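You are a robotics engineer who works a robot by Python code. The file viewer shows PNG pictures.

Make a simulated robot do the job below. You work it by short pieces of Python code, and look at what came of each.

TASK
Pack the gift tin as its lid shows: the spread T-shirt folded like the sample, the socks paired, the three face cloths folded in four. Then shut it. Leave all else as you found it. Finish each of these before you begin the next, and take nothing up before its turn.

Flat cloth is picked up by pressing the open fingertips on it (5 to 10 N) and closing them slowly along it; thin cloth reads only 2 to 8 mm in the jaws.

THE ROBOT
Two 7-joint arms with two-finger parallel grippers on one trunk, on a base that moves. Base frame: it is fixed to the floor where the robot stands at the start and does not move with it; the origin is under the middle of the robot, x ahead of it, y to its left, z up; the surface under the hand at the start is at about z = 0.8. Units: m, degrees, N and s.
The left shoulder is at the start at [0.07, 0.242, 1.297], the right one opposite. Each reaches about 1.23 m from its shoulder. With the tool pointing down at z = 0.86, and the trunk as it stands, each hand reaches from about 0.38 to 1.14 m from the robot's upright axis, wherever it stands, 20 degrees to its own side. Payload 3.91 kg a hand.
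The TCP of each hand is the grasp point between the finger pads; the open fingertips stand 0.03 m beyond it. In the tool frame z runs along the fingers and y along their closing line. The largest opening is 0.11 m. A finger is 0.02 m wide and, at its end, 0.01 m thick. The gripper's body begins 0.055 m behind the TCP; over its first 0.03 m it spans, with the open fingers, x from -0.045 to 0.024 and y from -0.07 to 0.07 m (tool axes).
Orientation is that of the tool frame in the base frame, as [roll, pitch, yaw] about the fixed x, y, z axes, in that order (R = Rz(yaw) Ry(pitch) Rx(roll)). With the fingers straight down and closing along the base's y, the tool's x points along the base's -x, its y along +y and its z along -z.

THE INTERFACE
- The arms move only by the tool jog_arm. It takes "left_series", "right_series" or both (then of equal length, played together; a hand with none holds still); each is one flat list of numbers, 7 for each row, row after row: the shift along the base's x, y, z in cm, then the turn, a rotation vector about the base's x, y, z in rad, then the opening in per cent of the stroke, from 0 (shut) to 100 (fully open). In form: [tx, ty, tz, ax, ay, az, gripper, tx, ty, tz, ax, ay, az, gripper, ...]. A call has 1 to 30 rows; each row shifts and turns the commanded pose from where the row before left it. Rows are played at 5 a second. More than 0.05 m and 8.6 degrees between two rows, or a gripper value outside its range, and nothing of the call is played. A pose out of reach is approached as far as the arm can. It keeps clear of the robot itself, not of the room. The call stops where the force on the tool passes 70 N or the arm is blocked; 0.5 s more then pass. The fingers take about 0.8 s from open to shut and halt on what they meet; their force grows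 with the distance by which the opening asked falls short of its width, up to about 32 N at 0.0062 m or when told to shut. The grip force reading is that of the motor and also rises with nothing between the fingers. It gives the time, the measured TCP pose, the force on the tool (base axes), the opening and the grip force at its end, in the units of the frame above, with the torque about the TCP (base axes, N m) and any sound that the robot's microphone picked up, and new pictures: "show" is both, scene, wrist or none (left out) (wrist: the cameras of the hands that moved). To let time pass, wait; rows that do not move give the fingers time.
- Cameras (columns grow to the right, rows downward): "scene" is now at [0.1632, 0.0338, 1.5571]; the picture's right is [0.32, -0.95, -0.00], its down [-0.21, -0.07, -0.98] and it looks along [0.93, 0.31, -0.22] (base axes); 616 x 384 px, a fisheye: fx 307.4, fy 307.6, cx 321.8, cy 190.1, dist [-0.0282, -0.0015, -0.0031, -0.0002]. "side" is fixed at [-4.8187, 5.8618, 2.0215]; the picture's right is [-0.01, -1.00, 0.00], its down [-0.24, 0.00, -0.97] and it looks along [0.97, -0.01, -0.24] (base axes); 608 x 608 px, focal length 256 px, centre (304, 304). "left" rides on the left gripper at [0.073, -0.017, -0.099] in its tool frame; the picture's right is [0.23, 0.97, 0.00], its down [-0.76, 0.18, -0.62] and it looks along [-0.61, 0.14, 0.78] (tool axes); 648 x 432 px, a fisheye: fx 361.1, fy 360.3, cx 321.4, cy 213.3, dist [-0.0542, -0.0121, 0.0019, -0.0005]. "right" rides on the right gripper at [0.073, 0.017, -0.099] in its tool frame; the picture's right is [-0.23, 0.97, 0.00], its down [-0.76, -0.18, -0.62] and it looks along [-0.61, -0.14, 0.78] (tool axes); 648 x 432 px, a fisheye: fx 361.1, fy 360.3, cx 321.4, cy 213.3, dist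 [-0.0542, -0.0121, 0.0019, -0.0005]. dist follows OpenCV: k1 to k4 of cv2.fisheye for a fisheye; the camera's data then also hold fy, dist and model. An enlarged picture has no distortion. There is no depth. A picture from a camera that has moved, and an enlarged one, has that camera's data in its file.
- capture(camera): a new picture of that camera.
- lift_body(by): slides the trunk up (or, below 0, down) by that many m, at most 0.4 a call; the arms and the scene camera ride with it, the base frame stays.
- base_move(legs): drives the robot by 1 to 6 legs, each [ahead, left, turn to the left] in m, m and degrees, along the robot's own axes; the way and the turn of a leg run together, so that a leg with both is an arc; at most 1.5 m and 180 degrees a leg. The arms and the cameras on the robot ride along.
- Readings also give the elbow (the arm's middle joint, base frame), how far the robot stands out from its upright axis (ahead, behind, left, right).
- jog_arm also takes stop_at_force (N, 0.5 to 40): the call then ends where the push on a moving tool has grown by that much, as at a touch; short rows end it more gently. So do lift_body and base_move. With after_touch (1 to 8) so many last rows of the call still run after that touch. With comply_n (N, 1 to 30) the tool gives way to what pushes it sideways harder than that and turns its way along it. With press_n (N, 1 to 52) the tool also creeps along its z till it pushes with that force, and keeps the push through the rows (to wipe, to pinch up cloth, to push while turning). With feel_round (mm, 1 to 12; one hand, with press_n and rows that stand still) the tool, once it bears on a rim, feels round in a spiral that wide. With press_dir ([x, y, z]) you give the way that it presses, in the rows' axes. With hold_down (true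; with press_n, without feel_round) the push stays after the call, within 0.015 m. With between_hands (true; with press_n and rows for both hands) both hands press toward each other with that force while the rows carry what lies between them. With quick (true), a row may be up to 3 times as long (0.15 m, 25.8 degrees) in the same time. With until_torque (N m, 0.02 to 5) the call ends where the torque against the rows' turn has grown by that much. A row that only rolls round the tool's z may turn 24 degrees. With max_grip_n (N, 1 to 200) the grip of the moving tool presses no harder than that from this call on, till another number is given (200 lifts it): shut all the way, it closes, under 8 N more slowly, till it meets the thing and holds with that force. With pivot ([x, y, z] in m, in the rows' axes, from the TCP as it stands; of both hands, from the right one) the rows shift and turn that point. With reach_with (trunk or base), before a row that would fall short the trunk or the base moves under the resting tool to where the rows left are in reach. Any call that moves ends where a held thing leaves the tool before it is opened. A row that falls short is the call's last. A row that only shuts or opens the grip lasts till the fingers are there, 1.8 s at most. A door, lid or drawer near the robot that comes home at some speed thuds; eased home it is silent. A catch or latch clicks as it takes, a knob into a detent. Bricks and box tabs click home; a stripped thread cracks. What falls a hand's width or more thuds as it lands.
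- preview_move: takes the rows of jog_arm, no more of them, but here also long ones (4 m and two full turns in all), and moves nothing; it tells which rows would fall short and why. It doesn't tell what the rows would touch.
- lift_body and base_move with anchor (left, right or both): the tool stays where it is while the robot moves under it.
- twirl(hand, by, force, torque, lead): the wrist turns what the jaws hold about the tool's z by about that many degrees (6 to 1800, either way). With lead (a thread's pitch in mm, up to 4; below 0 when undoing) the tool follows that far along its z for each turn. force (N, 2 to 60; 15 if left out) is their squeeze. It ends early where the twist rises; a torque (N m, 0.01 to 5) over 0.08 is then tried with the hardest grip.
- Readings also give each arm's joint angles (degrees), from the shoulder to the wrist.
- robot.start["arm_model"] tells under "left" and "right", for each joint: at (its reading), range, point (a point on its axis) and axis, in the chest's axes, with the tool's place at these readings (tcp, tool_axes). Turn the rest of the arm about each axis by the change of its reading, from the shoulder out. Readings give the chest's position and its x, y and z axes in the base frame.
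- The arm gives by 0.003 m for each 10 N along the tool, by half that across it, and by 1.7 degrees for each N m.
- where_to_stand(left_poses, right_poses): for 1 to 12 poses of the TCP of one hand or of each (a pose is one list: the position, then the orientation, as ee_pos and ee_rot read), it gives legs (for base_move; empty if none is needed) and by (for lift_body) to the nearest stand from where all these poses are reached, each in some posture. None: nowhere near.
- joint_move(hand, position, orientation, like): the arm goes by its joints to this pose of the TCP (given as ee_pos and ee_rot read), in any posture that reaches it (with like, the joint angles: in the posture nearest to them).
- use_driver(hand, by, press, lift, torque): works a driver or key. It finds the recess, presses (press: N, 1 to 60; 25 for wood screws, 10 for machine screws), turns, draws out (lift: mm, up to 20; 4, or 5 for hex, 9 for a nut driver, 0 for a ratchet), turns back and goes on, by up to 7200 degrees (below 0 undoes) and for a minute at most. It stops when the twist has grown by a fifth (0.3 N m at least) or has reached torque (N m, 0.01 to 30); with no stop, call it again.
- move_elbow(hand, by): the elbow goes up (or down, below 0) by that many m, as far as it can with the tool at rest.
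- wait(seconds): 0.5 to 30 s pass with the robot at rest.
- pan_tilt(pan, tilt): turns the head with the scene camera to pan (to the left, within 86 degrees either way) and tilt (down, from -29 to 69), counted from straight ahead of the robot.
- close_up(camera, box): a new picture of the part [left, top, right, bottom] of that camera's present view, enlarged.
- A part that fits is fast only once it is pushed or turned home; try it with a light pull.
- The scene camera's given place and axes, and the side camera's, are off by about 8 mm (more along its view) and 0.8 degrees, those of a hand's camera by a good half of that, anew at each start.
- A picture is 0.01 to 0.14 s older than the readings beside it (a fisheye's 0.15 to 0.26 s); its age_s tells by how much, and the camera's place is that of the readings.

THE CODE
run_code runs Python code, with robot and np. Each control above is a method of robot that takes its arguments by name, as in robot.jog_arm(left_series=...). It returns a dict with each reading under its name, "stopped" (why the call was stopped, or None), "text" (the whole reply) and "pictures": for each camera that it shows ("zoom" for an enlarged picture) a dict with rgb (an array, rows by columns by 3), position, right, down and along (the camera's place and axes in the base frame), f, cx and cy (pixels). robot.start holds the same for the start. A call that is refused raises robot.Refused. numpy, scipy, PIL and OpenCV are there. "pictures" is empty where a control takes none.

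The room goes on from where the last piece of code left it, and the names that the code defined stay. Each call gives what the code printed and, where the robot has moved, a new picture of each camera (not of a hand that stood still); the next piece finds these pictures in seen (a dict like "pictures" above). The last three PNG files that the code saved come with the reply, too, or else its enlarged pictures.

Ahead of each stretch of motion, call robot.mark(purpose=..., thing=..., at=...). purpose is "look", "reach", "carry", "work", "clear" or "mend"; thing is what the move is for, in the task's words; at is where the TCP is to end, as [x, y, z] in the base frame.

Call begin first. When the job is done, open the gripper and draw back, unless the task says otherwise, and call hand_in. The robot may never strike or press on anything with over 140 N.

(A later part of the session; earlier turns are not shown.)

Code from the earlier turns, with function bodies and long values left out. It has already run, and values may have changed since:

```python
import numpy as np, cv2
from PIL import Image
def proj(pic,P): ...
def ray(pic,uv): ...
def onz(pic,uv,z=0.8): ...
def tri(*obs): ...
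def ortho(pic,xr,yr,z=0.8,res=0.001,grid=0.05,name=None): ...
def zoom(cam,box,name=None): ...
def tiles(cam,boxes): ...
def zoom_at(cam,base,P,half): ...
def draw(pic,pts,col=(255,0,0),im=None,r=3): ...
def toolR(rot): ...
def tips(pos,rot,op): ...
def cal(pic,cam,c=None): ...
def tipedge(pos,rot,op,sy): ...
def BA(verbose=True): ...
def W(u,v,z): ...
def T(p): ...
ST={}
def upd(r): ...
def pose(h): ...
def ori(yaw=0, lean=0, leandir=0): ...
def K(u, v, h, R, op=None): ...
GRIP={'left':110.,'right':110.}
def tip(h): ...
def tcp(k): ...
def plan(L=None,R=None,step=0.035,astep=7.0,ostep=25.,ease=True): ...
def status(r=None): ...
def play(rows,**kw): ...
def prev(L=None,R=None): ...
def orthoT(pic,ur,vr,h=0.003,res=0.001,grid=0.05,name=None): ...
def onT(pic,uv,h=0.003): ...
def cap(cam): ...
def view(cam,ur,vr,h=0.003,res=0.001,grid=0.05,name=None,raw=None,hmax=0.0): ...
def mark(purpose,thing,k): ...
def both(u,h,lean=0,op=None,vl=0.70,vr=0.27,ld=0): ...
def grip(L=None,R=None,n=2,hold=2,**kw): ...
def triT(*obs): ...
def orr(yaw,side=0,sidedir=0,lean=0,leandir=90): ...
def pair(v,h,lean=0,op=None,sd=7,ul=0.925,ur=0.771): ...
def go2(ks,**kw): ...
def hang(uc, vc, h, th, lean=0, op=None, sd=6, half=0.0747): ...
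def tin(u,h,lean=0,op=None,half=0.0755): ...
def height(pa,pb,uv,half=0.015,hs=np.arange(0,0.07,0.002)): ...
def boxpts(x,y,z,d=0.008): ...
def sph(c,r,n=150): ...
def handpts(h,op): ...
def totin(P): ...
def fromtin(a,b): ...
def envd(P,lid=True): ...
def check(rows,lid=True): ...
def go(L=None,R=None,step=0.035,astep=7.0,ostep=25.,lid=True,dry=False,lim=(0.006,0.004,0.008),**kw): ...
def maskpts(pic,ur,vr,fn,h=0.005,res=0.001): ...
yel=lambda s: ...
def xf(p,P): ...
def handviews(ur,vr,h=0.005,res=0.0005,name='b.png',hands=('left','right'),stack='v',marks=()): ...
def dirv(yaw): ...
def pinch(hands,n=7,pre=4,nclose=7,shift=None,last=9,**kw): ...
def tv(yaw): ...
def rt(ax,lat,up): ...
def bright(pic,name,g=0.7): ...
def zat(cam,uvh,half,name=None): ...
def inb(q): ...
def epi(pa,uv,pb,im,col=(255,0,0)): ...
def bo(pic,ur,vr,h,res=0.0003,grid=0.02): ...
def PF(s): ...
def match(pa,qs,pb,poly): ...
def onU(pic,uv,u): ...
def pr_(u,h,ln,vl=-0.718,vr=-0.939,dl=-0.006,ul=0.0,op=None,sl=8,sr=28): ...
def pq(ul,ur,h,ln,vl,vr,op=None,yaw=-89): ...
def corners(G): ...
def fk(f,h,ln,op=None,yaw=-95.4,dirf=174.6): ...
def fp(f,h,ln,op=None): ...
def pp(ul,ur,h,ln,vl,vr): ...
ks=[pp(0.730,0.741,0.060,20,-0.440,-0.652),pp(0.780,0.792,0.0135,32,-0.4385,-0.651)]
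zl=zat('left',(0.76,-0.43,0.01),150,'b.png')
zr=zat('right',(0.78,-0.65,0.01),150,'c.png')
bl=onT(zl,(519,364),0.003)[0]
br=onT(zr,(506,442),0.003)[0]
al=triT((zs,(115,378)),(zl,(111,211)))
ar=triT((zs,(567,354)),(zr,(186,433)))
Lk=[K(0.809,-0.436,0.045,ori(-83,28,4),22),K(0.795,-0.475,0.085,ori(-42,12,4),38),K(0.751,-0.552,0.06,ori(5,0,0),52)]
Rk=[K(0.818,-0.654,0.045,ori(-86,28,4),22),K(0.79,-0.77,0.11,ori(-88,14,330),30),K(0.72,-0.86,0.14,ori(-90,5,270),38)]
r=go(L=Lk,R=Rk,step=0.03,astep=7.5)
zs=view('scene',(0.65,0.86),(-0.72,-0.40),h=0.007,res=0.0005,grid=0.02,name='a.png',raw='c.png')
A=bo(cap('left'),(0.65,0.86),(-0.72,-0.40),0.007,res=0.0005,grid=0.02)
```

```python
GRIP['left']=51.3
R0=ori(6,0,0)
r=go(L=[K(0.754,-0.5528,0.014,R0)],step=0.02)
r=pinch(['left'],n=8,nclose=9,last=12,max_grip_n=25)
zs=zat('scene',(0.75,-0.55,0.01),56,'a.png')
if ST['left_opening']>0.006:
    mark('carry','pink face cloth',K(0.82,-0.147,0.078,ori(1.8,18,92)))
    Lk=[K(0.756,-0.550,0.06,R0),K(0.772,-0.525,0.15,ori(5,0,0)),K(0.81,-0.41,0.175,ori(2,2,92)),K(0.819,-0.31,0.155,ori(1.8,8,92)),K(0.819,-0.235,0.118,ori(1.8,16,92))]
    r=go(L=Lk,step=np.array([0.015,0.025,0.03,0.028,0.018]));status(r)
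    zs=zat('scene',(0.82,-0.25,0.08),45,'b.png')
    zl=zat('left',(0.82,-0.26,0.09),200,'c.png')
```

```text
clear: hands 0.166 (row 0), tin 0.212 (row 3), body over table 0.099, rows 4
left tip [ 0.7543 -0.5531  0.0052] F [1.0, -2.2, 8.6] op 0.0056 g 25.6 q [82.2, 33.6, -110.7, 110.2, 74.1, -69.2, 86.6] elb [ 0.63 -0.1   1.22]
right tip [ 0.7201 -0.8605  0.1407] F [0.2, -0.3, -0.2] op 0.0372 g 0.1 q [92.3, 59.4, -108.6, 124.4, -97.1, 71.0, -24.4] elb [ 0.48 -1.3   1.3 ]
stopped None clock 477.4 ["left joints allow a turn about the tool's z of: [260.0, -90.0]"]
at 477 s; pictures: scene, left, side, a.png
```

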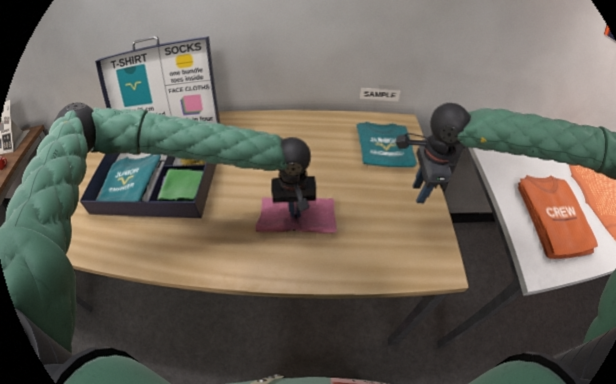

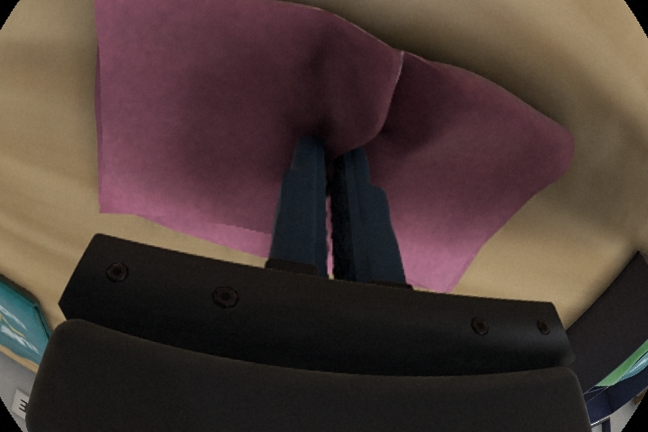

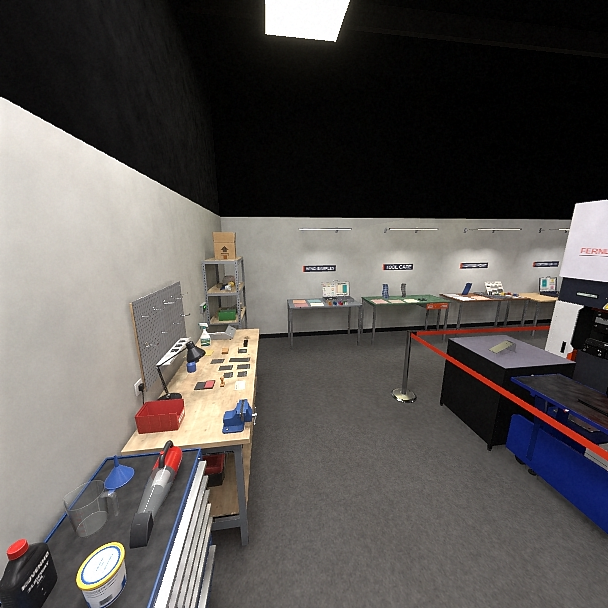

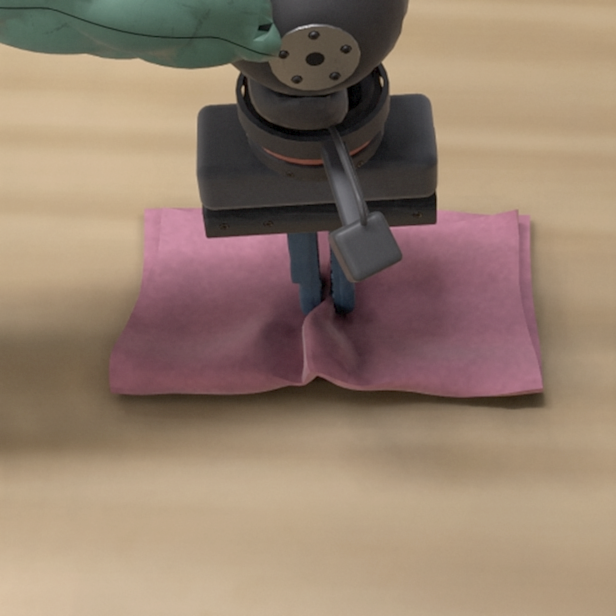

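```python
zs=view('scene',(0.65,0.86),(-0.72,-0.40),h=0.007,res=0.0005,grid=0.02,name='a.png')
pl=cap('left');A=bo(pl,(0.65,0.86),(-0.72,-0.40),0.007,res=0.0005,grid=0.02);Image.fromarray(A).save('b.png')
zl=zat('left',(0.745,-0.553,0.015),110,'c.png')
```

```text
at 477 s; pictures: a.png, b.png, c.png
```

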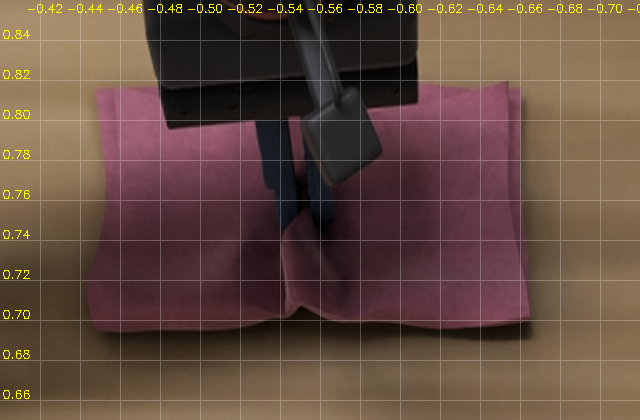

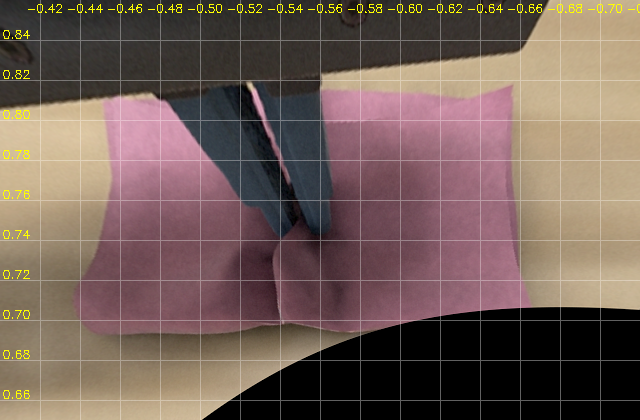

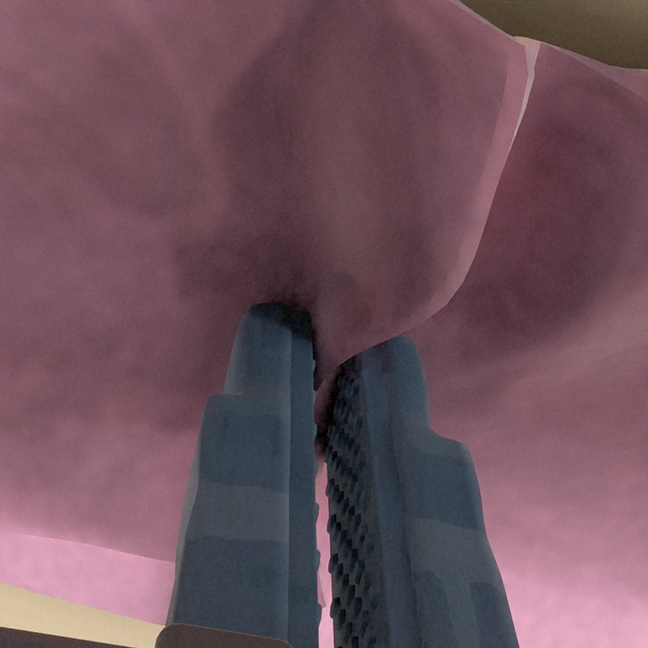

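```python
mark('carry','pink face cloth',K(0.82,-0.147,0.078,ori(1.8,18,92)))
r=go(L=[K(0.756,-0.551,0.075,R0)],step=0.014);status(r)
zs=zat('scene',(0.75,-0.55,0.04),50,'a.png')
zl=zat('left',(0.745,-0.553,0.05),200,'b.png')
```

```text
clear: hands 0.159 (row 6), tin 0.212 (row 0), body over table 0.096, rows 7
left tip [ 0.7555 -0.5507  0.0722] F [-0.2, -0.1, -0.2] op 0.0046 g 21.9 q [86.5, 35.3, -108.3, 113.9, 77.9, -72.6, 86.9] elb [ 0.63 -0.09  1.26]
right tip [ 0.7202 -0.8604  0.1408] F [0.1, -0.2, -0.2] op 0.0372 g 0.0 q [92.4, 59.5, -108.5, 124.5, -97.0, 71.1, -24.4] elb [ 0.48 -1.3   1.3 ]
stopped None clock 479.2 ["left joints allow a turn about the tool's z of: [260.0, -90.0]"]
at 479 s; pictures: scene, left, side, a.png, b.png
```

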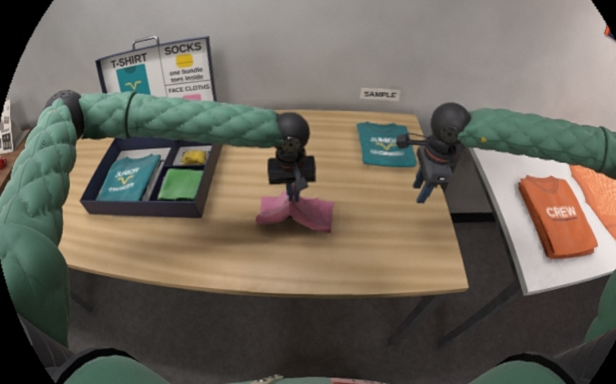

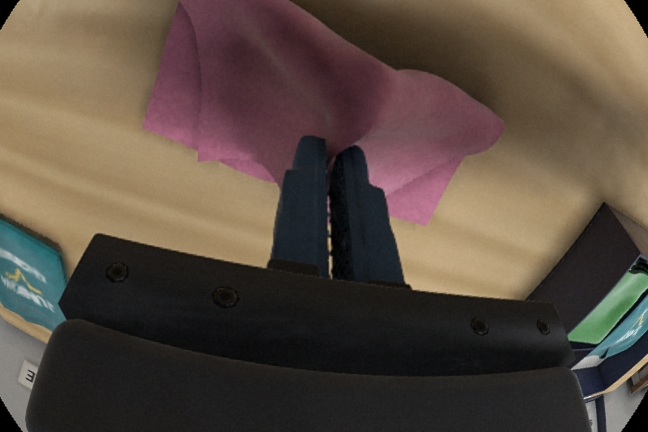

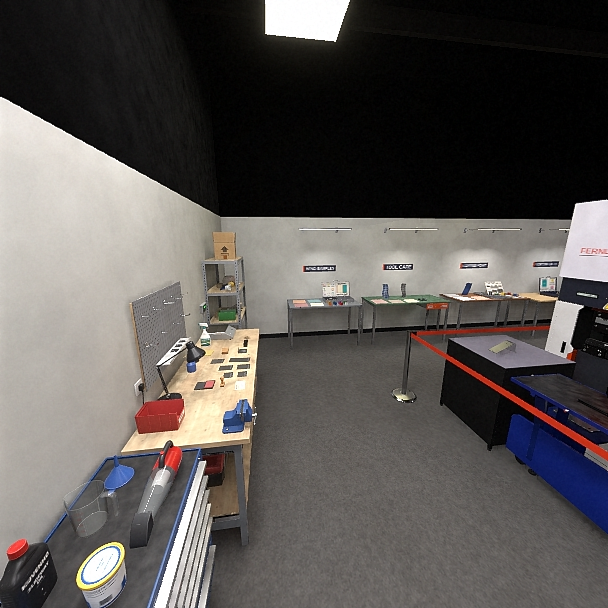

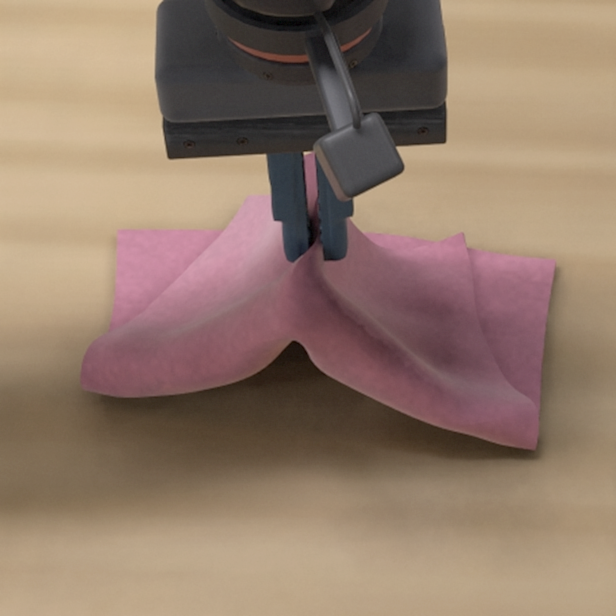

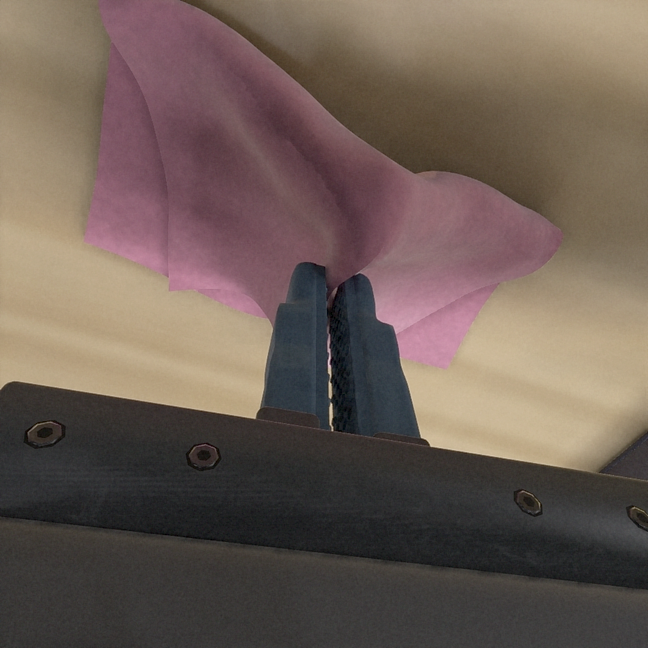

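```python
mark('mend','pink face cloth',K(0.754,-0.551,0.012,R0))
r=go(L=[K(0.753,-0.549,0.014,ori(2,0,0))],step=0.012);status(r)
zs=view('scene',(0.63,0.86),(-0.72,-0.39),h=0.007,res=0.0005,grid=0.02,name='a.png',raw='c.png')
pl=cap('left');A=bo(pl,(0.63,0.86),(-0.72,-0.39),0.007,res=0.0005,grid=0.02);Image.fromarray(A).save('b.png')
```

```text
clear: hands 0.162 (row 0), tin 0.210 (row 6), body over table 0.099, rows 7
left tip [ 0.7526 -0.5484  0.0149] F [0.1, 0.5, 2.8] op 0.0046 g 22.9 q [83.0, 34.3, -110.5, 111.2, 74.7, -69.5, 82.9] elb [ 0.63 -0.09  1.23]
right tip [ 0.7201 -0.8604  0.1408] F [0.1, -0.3, -0.2] op 0.0372 g 0.0 q [92.4, 59.5, -108.5, 124.5, -97.0, 71.1, -24.4] elb [ 0.48 -1.3   1.3 ]
stopped None clock 481.0 ["left joints allow a turn about the tool's z of: [250.0, -90.0]"]
at 481 s; pictures: scene, left, side, c.png, a.png, b.png
```

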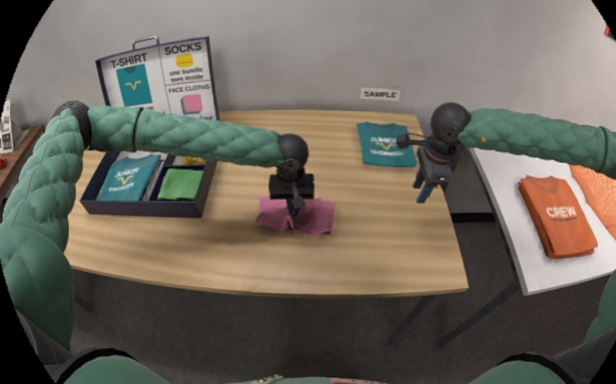

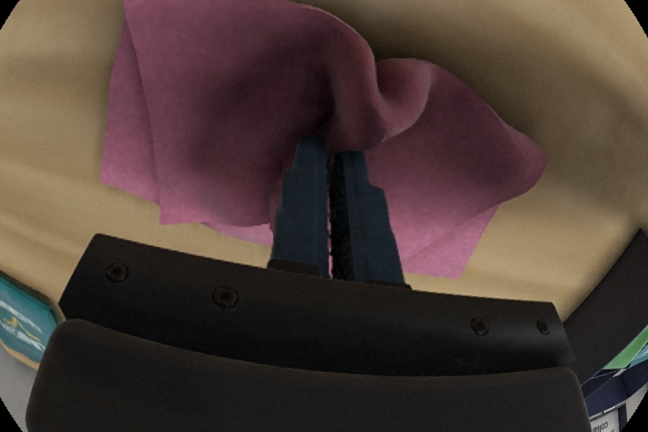

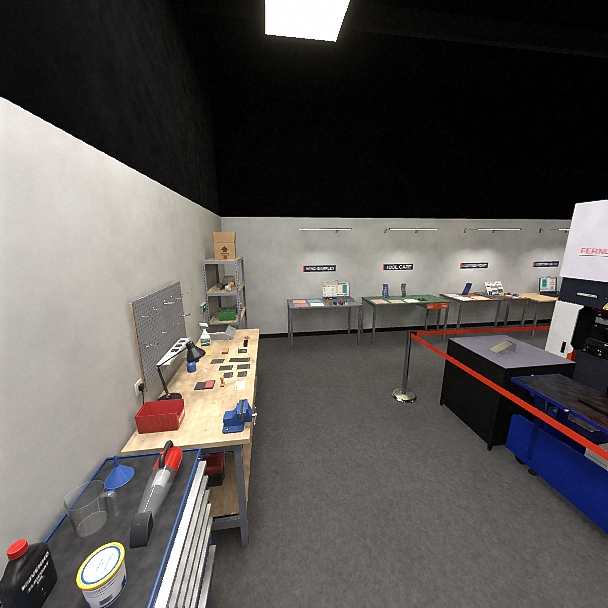

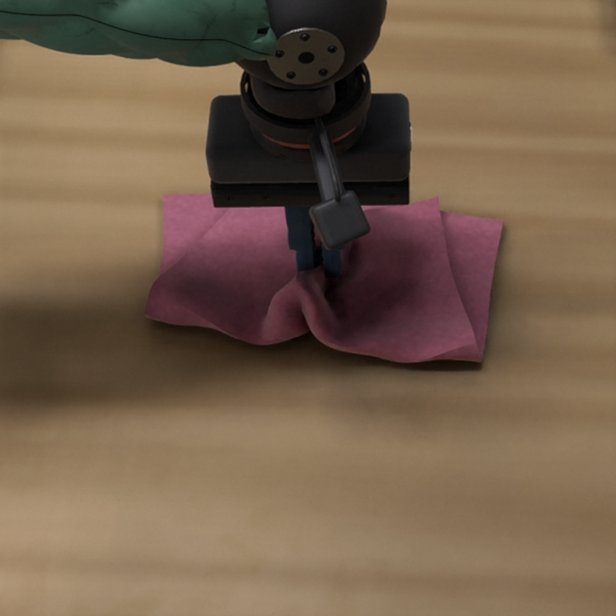

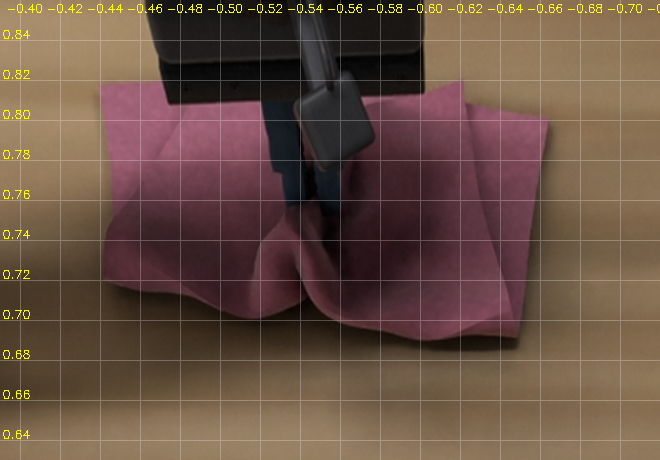

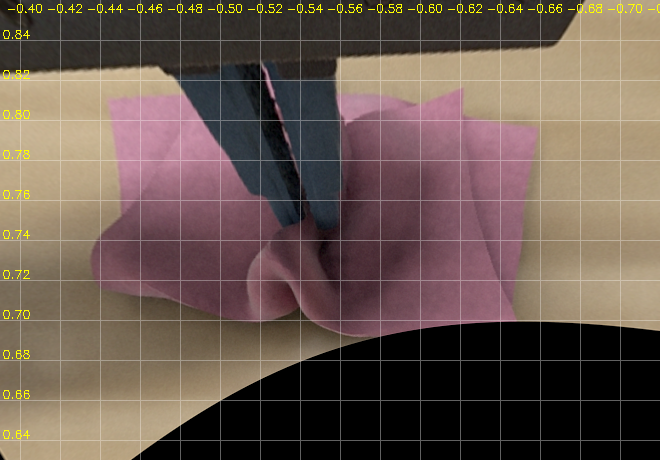

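```python
R2=ori(-3,0,0)
Lk=[K(0.754,-0.5484,0.014,ori(0,0,0),40),K(0.760,-0.549,0.009,R2,104),K(0.762,-0.549,0.06,R2,104)]
r=go(L=Lk,step=0.015,ostep=10);status(r)
zs=view('scene',(0.63,0.86),(-0.72,-0.39),h=0.007,res=0.0005,grid=0.02,name='a.png',raw='c.png')
pl=cap('left');A=bo(pl,(0.63,0.86),(-0.72,-0.39),0.007,res=0.0005,grid=0.02);Image.fromarray(A).save('b.png')
```

```text
clear: hands 0.169 (row 15), tin 0.208 (row 10), body over table 0.094, rows 16
left tip [ 0.7619 -0.5492  0.0591] F [-0.3, -0.2, 0.1] op 0.1038 g 0.0 q [86.1, 34.9, -109.3, 112.5, 77.7, -71.3, 77.1] elb [ 0.63 -0.09  1.25]
right tip [ 0.7203 -0.8604  0.1406] F [0.1, -0.2, 0.0] op 0.0372 g 0.1 q [92.3, 59.4, -108.6, 124.5, -97.1, 71.0, -24.4] elb [ 0.48 -1.3   1.3 ]
stopped None clock 484.5 ["left joints allow a turn about the tool's z of: [250.0, -100.0]"]
at 484 s; pictures: scene, left, side, c.png, a.png, b.png
```

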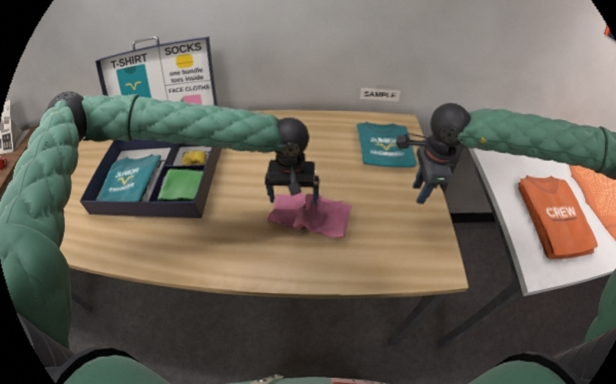

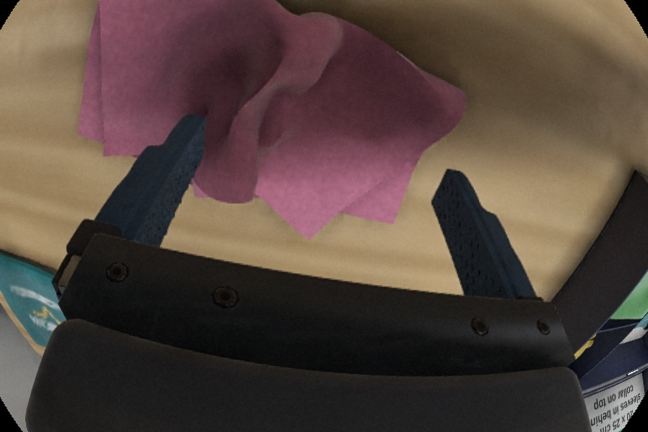

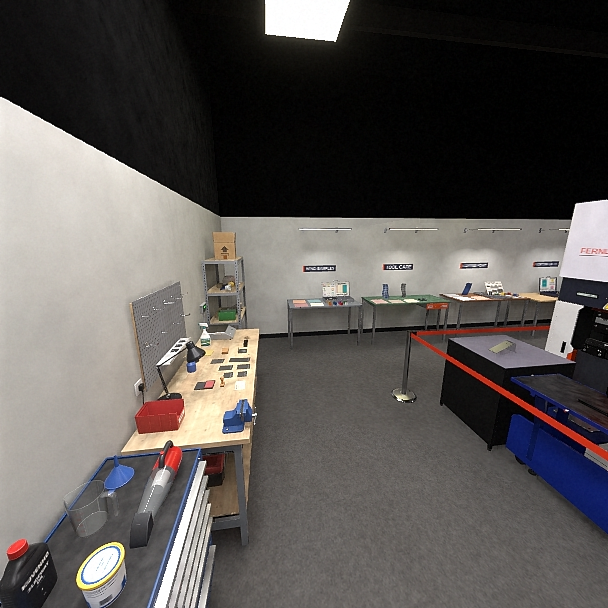

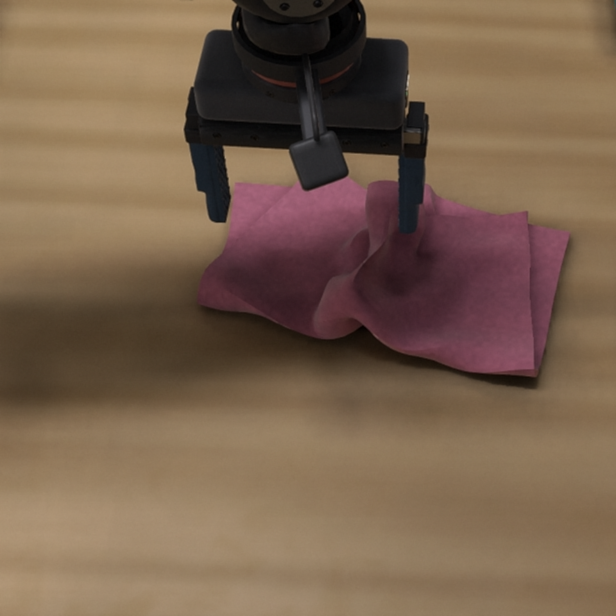

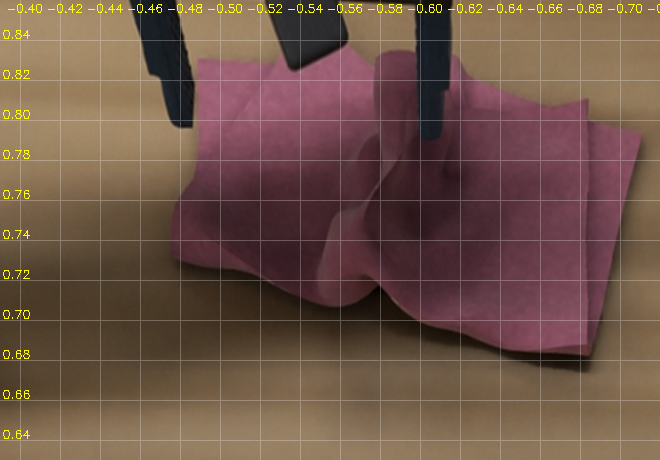

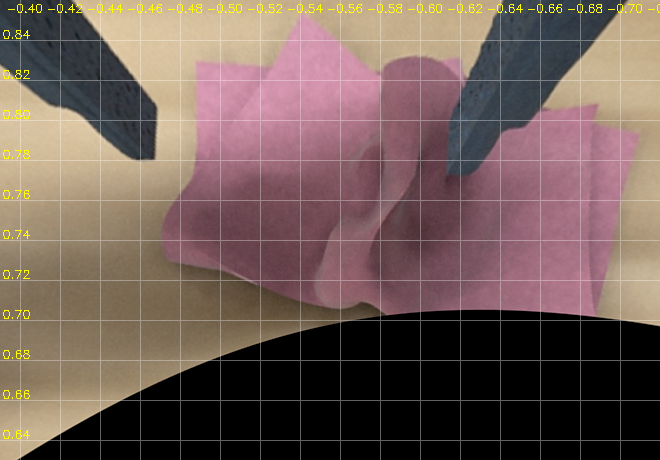

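```python
RLp=ori(-91,4,-1);RRp=ori(-101,4,-11)
Lk=[K(0.80,-0.515,0.075,ori(-50,3,0),60),K(0.825,-0.500,0.03,RLp,38)]
Rk=[K(0.765,-0.76,0.09,ori(-97,4,-30),38),K(0.790,-0.700,0.03,RRp,38)]
go(L=Lk,R=Rk,dry=True)
mark('mend','pink face cloth',K(0.775,-0.70,0.002,RRp))
r=go(L=Lk,R=Rk,step=0.03,astep=7.5);status(r)
pl=cap('left');pr=cap('right')
A=bo(pl,(0.76,0.86),(-0.56,-0.46),0.003,res=0.0002,grid=0.01);B=bo(pr,(0.73,0.83),(-0.75,-0.65),0.003,res=0.0002,grid=0.01)
Image.fromarray(np.hstack([A,B])).save('a.png')
```

```text
clear: hands 0.055 (row 14), tin 0.153 (row 14), body over table 0.110, rows 15
clear: hands 0.055 (row 13), tin 0.153 (row 13), body over table 0.110, rows 14
left tip [ 0.8251 -0.5005  0.0298] F [-0.1, 0.0, 0.1] op 0.0378 g 0.1 q [86.8, 35.3, -112.0, 102.3, 85.4, -68.7, -23.5] elb [ 0.63 -0.09  1.26]
right tip [ 0.7892 -0.6991  0.03  ] F [0.1, 0.0, -0.1] op 0.0372 g 0.0 q [84.0, 35.5, -108.9, 106.6, -97.8, 70.6, -6.0] elb [ 0.63 -1.14  1.24]
stopped None clock 488.3 ["left joints allow a turn about the tool's z of: [140.0, -200.0]", "right joints allow a turn about the tool's z of: [180.0, -160.0]"]
at 488 s; pictures: scene, right, left, side, a.png
```

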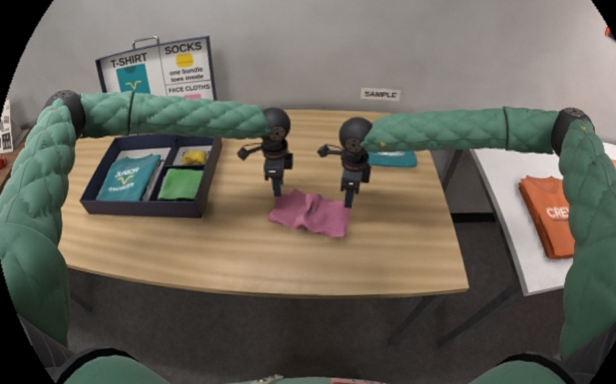

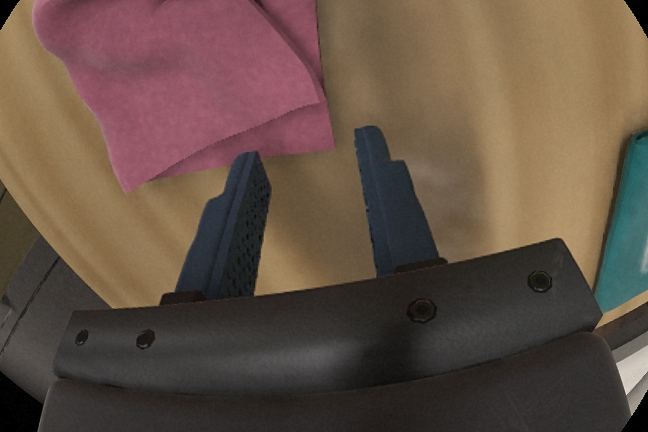

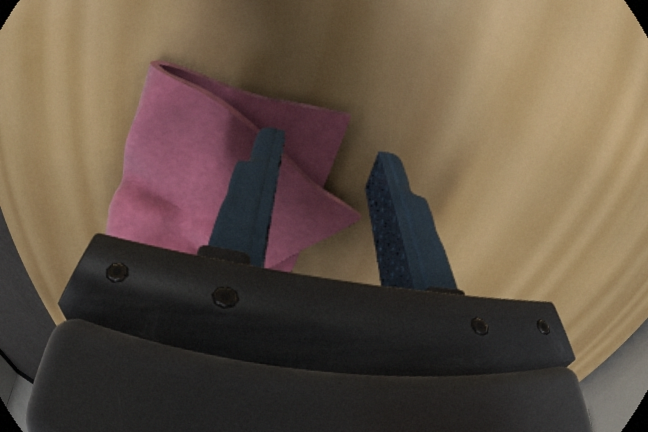

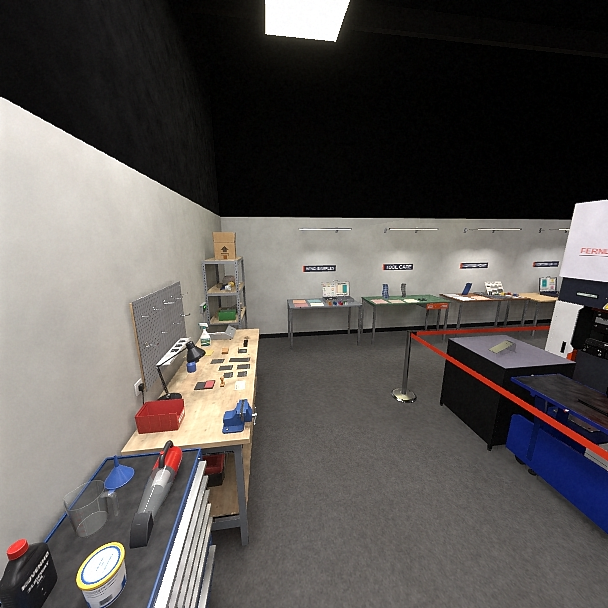

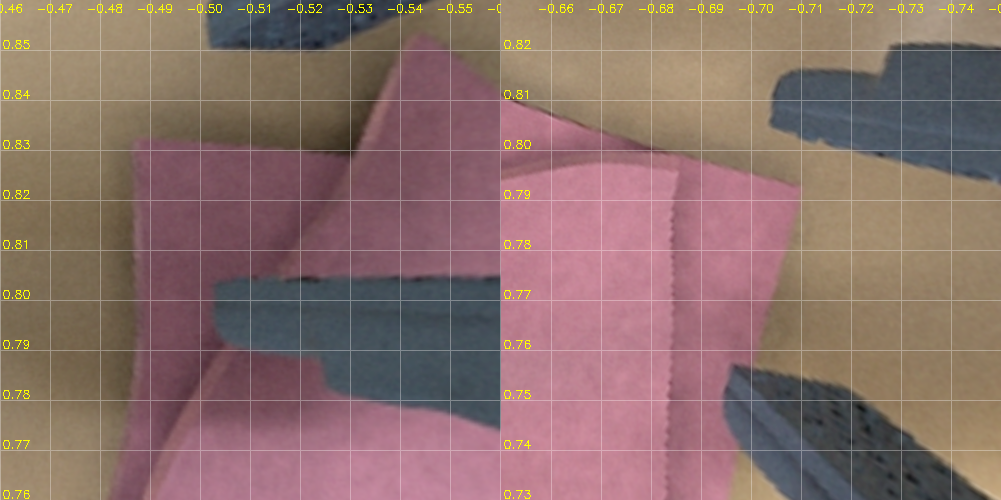

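```python
GRIP['left']=37.8;GRIP['right']=37.2
r=go(L=[K(0.828,-0.4995,0.008,RLp)],R=[K(0.7918,-0.7005,0.008,RRp)],step=0.015)
dl=-W(np.cos(np.radians(-1)),np.sin(np.radians(-1)),0);dr=-W(np.cos(np.radians(-11)),np.sin(np.radians(-11)),0)
r=pinch(['left','right'],n=7,shift={'left':dl*0.0165,'right':dr*0.0165},max_grip_n=25,press_dir=[0,0,-1])
if min(ST['left_opening'],ST['right_opening'])>0.0015:
    Rv=ori(-90,0,0)
    Lk=[K(0.81,-0.492,0.06,ori(-92,2,0)),K(0.82,-0.465,0.18,Rv),K(0.86,-0.440,0.285,Rv)]
    Rk=[K(0.785,-0.697,0.06,ori(-98,2,0)),K(0.815,-0.680,0.18,Rv),K(0.86,-0.658,0.285,Rv)]
    mark('mend','pink face cloth',Rk[-1])
    r=go(L=Lk,R=Rk,step=0.025);status(r)
zs=zat('scene',(0.86,-0.55,0.16),70,'a.png')
```

```text
clear: hands 0.054 (row 0), tin 0.141 (row 2), body over table 0.088, rows 3
left tip [ 8.130e-01 -4.997e-01  8.000e-04] F [1.9, 0.9, 6.5] op 0.0027 g 32.5 q [84.4, 35.5, -112.3, 102.4, 82.7, -67.2, -22.5] elb [ 0.63 -0.08  1.24]
right tip [ 0.7767 -0.6987  0.0021] F [-0.4, -1.3, 9.7] op 0.0032 g 25.8 q [81.9, 35.3, -109.6, 106.7, -100.8, 69.1, -5.2] elb [ 0.63 -1.14  1.22]
stopped None clock 492.6 ["left joints allow a turn about the tool's z of: [140.0, -200.0]", "right joints allow a turn about the tool's z of: [180.0, -160.0]"]
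clear: hands 0.055 (row 0), tin 0.141 (row 0), body over table 0.093, rows 14
left tip [ 0.8587 -0.4392  0.282 ] F [-0.1, -1.2, -0.3] op 0.0025 g 32.5 q [102.2, 43.8, -104.0, 107.3, 96.3, -82.3, -28.1] elb [ 0.58 -0.02  1.38]
right tip [ 0.8597 -0.6579  0.2817] F [-0.3, 1.2, -0.1] op 0.0032 g 26.0 q [98.7, 32.5, -99.4, 103.7, -84.1, 83.4, -19.5] elb [ 0.65 -1.12  1.36]
stopped None clock 496.4 ["left joints allow a turn about the tool's z of: [140.0, -200.0]", "right joints allow a turn about the tool's z of: [190.0, -150.0]"]
at 497 s; pictures: scene, right, left, side, a.png
```

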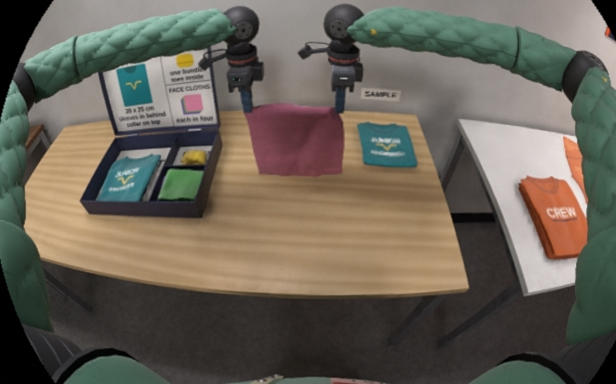

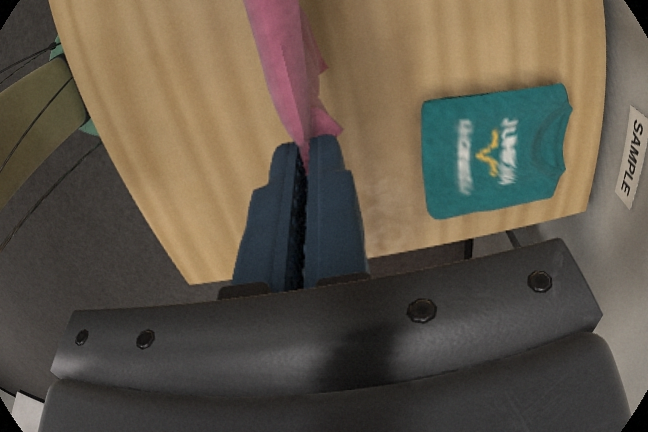

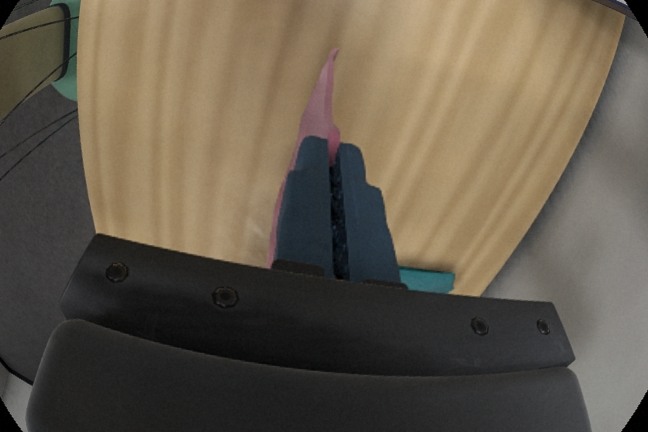

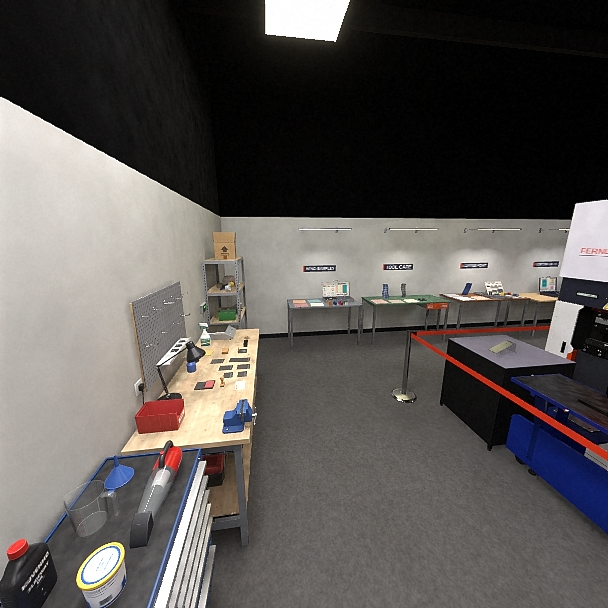

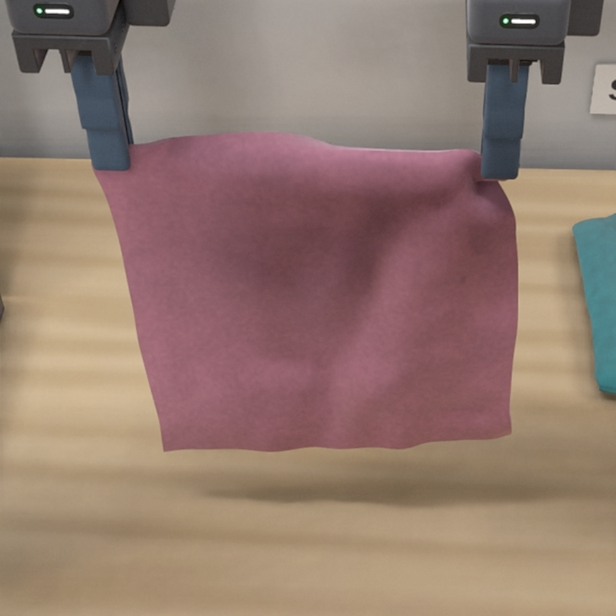

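```python
zr=zat('right',tip('right')+[0,0.03,-0.02],130,'b.png')
zl=zat('left',tip('left')+[0,0.0,-0.01],110,'c.png')
pl=cap('left');pr=cap('right')
print(triT((zs,(163,450)),(pl,(336,49))),triT((zs,(511,433)),(pr,(341,131))))
for q in [(163,450),(511,433),(270,132),(400,149),(130,145),(480,150),(515,225),(95,172)]: print(q,onU(zs,q,0.86))
zs2=zat('scene',(0.86,-0.61,0.26),32,'a.png')
```

```text
(array([ 0.8695, -0.4349,  0.0347]), array([0.0042, 0.0042])) (array([ 0.8544, -0.7044,  0.0932]), array([0.0296, 0.0296]))
(163, 450) [ 0.86   -0.4335  0.0419]
(511, 433) [ 0.86   -0.6804  0.0666]
(270, 132) [ 0.86   -0.5284  0.3028]
(400, 149) [ 0.86   -0.601   0.2939]
(130, 145) [ 0.86   -0.4489  0.2924]
(480, 150) [ 0.86   -0.6461  0.2944]
(515, 225) [ 0.86   -0.6697  0.2437]
(95, 172) [ 0.86   -0.426   0.2739]
at 498 s; pictures: b.png, c.png, a.png
```

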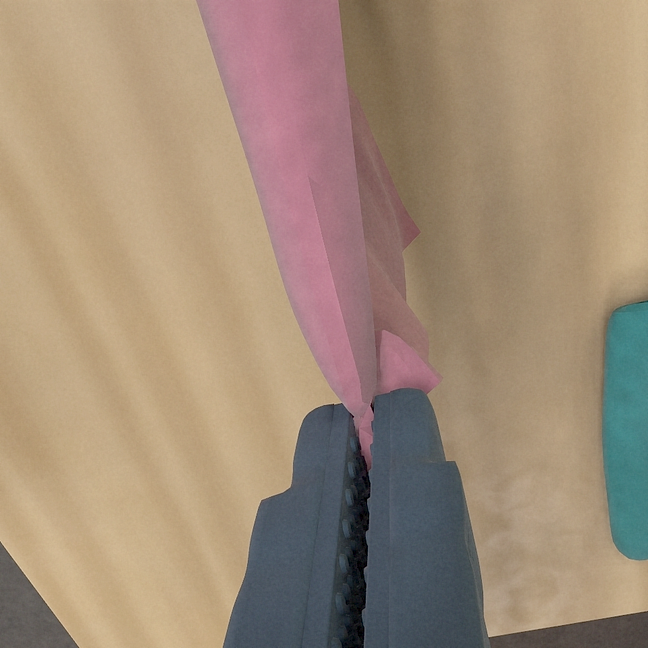

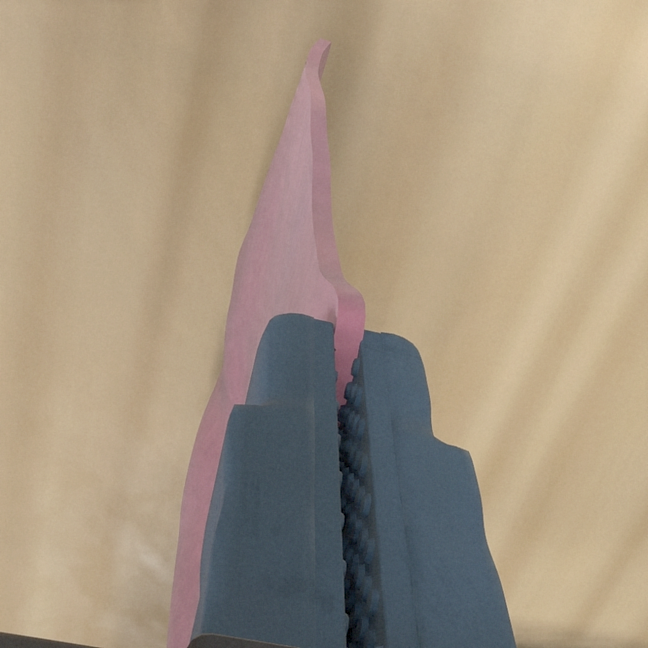

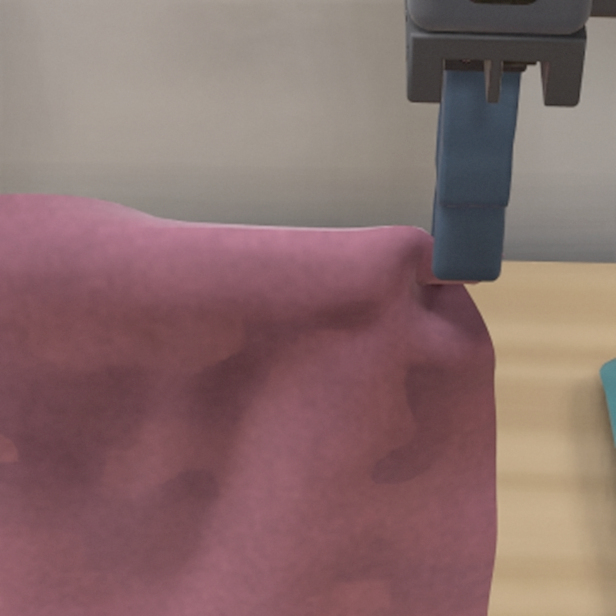

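```python
def pl_(u,h,ln,dr=0.0,ur=0.0,op=None):
    Rr=ori(-90,ln,180);return (K(u,-0.442,h,Rr,op),K(u+ur,-0.657,h+dr,Rr,op))
ks=[pl_(0.87,0.250,3,-0.016),pl_(0.76,0.140,12,-0.012,0.004),pl_(0.665,0.045,22,-0.004,0.012),pl_(0.628,0.012,26,0,0.016)]
go2(ks,dry=True)
mark('mend','pink face cloth',ks[-1][1])
r=go2(ks,step=0.02)
r=grip(L=16,R=16,n=2,hold=1)
RP=ori(-90,4,180)
r=go(L=[K(0.612,-0.442,0.03,ori(-90,18,180),30),K(0.618,-0.442,0.04,RP,38)],R=[K(0.628,-0.657,0.03,ori(-90,18,180),30),K(0.625,-0.657,0.04,RP,38)],step=0.02);status(r)
z=view('scene',(0.56,0.90),(-0.72,-0.38),h=0.003,res=0.0005,grid=0.02,name='c.png')
pl=cap('left');pr=cap('right')
A=bo(pl,(0.57,0.67),(-0.50,-0.40),0.003,res=0.0002,grid=0.01);B=bo(pr,(0.57,0.67),(-0.72,-0.62),0.003,res=0.0002,grid=0.01)
Image.fromarray(np.hstack([A,B])).save('a.png')
```

```text
clear: hands 0.062 (row 3), tin 0.161 (row 8), body over table 0.059, rows 13
clear: hands 0.062 (row 5), tin 0.161 (row 15), body over table 0.059, rows 21
clear: hands 0.063 (row 0), tin 0.166 (row 4), body over table 0.072, rows 5
left tip [ 0.6177 -0.4417  0.0402] F [-0.3, -0.4, 0.3] op 0.0367 g 0.1 q [85.9, 49.7, -117.8, 133.0, 60.8, -69.7, -0.2] elb [0.54 0.02 1.25]
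right tip [ 0.6252 -0.6572  0.0404] F [0.2, -0.3, 0.5] op 0.0382 g 0.1 q [83.1, 34.3, -113.1, 128.1, -116.9, 73.4, 9.6] elb [ 0.63 -1.13  1.23]
stopped None clock 510.3 ["left joints allow a turn about the tool's z of: [180.0, -180.0]", "right joints allow a turn about the tool's z of: [190.0, -200.0]"]
at 510 s; pictures: scene, right, left, side, c.png, a.png
```

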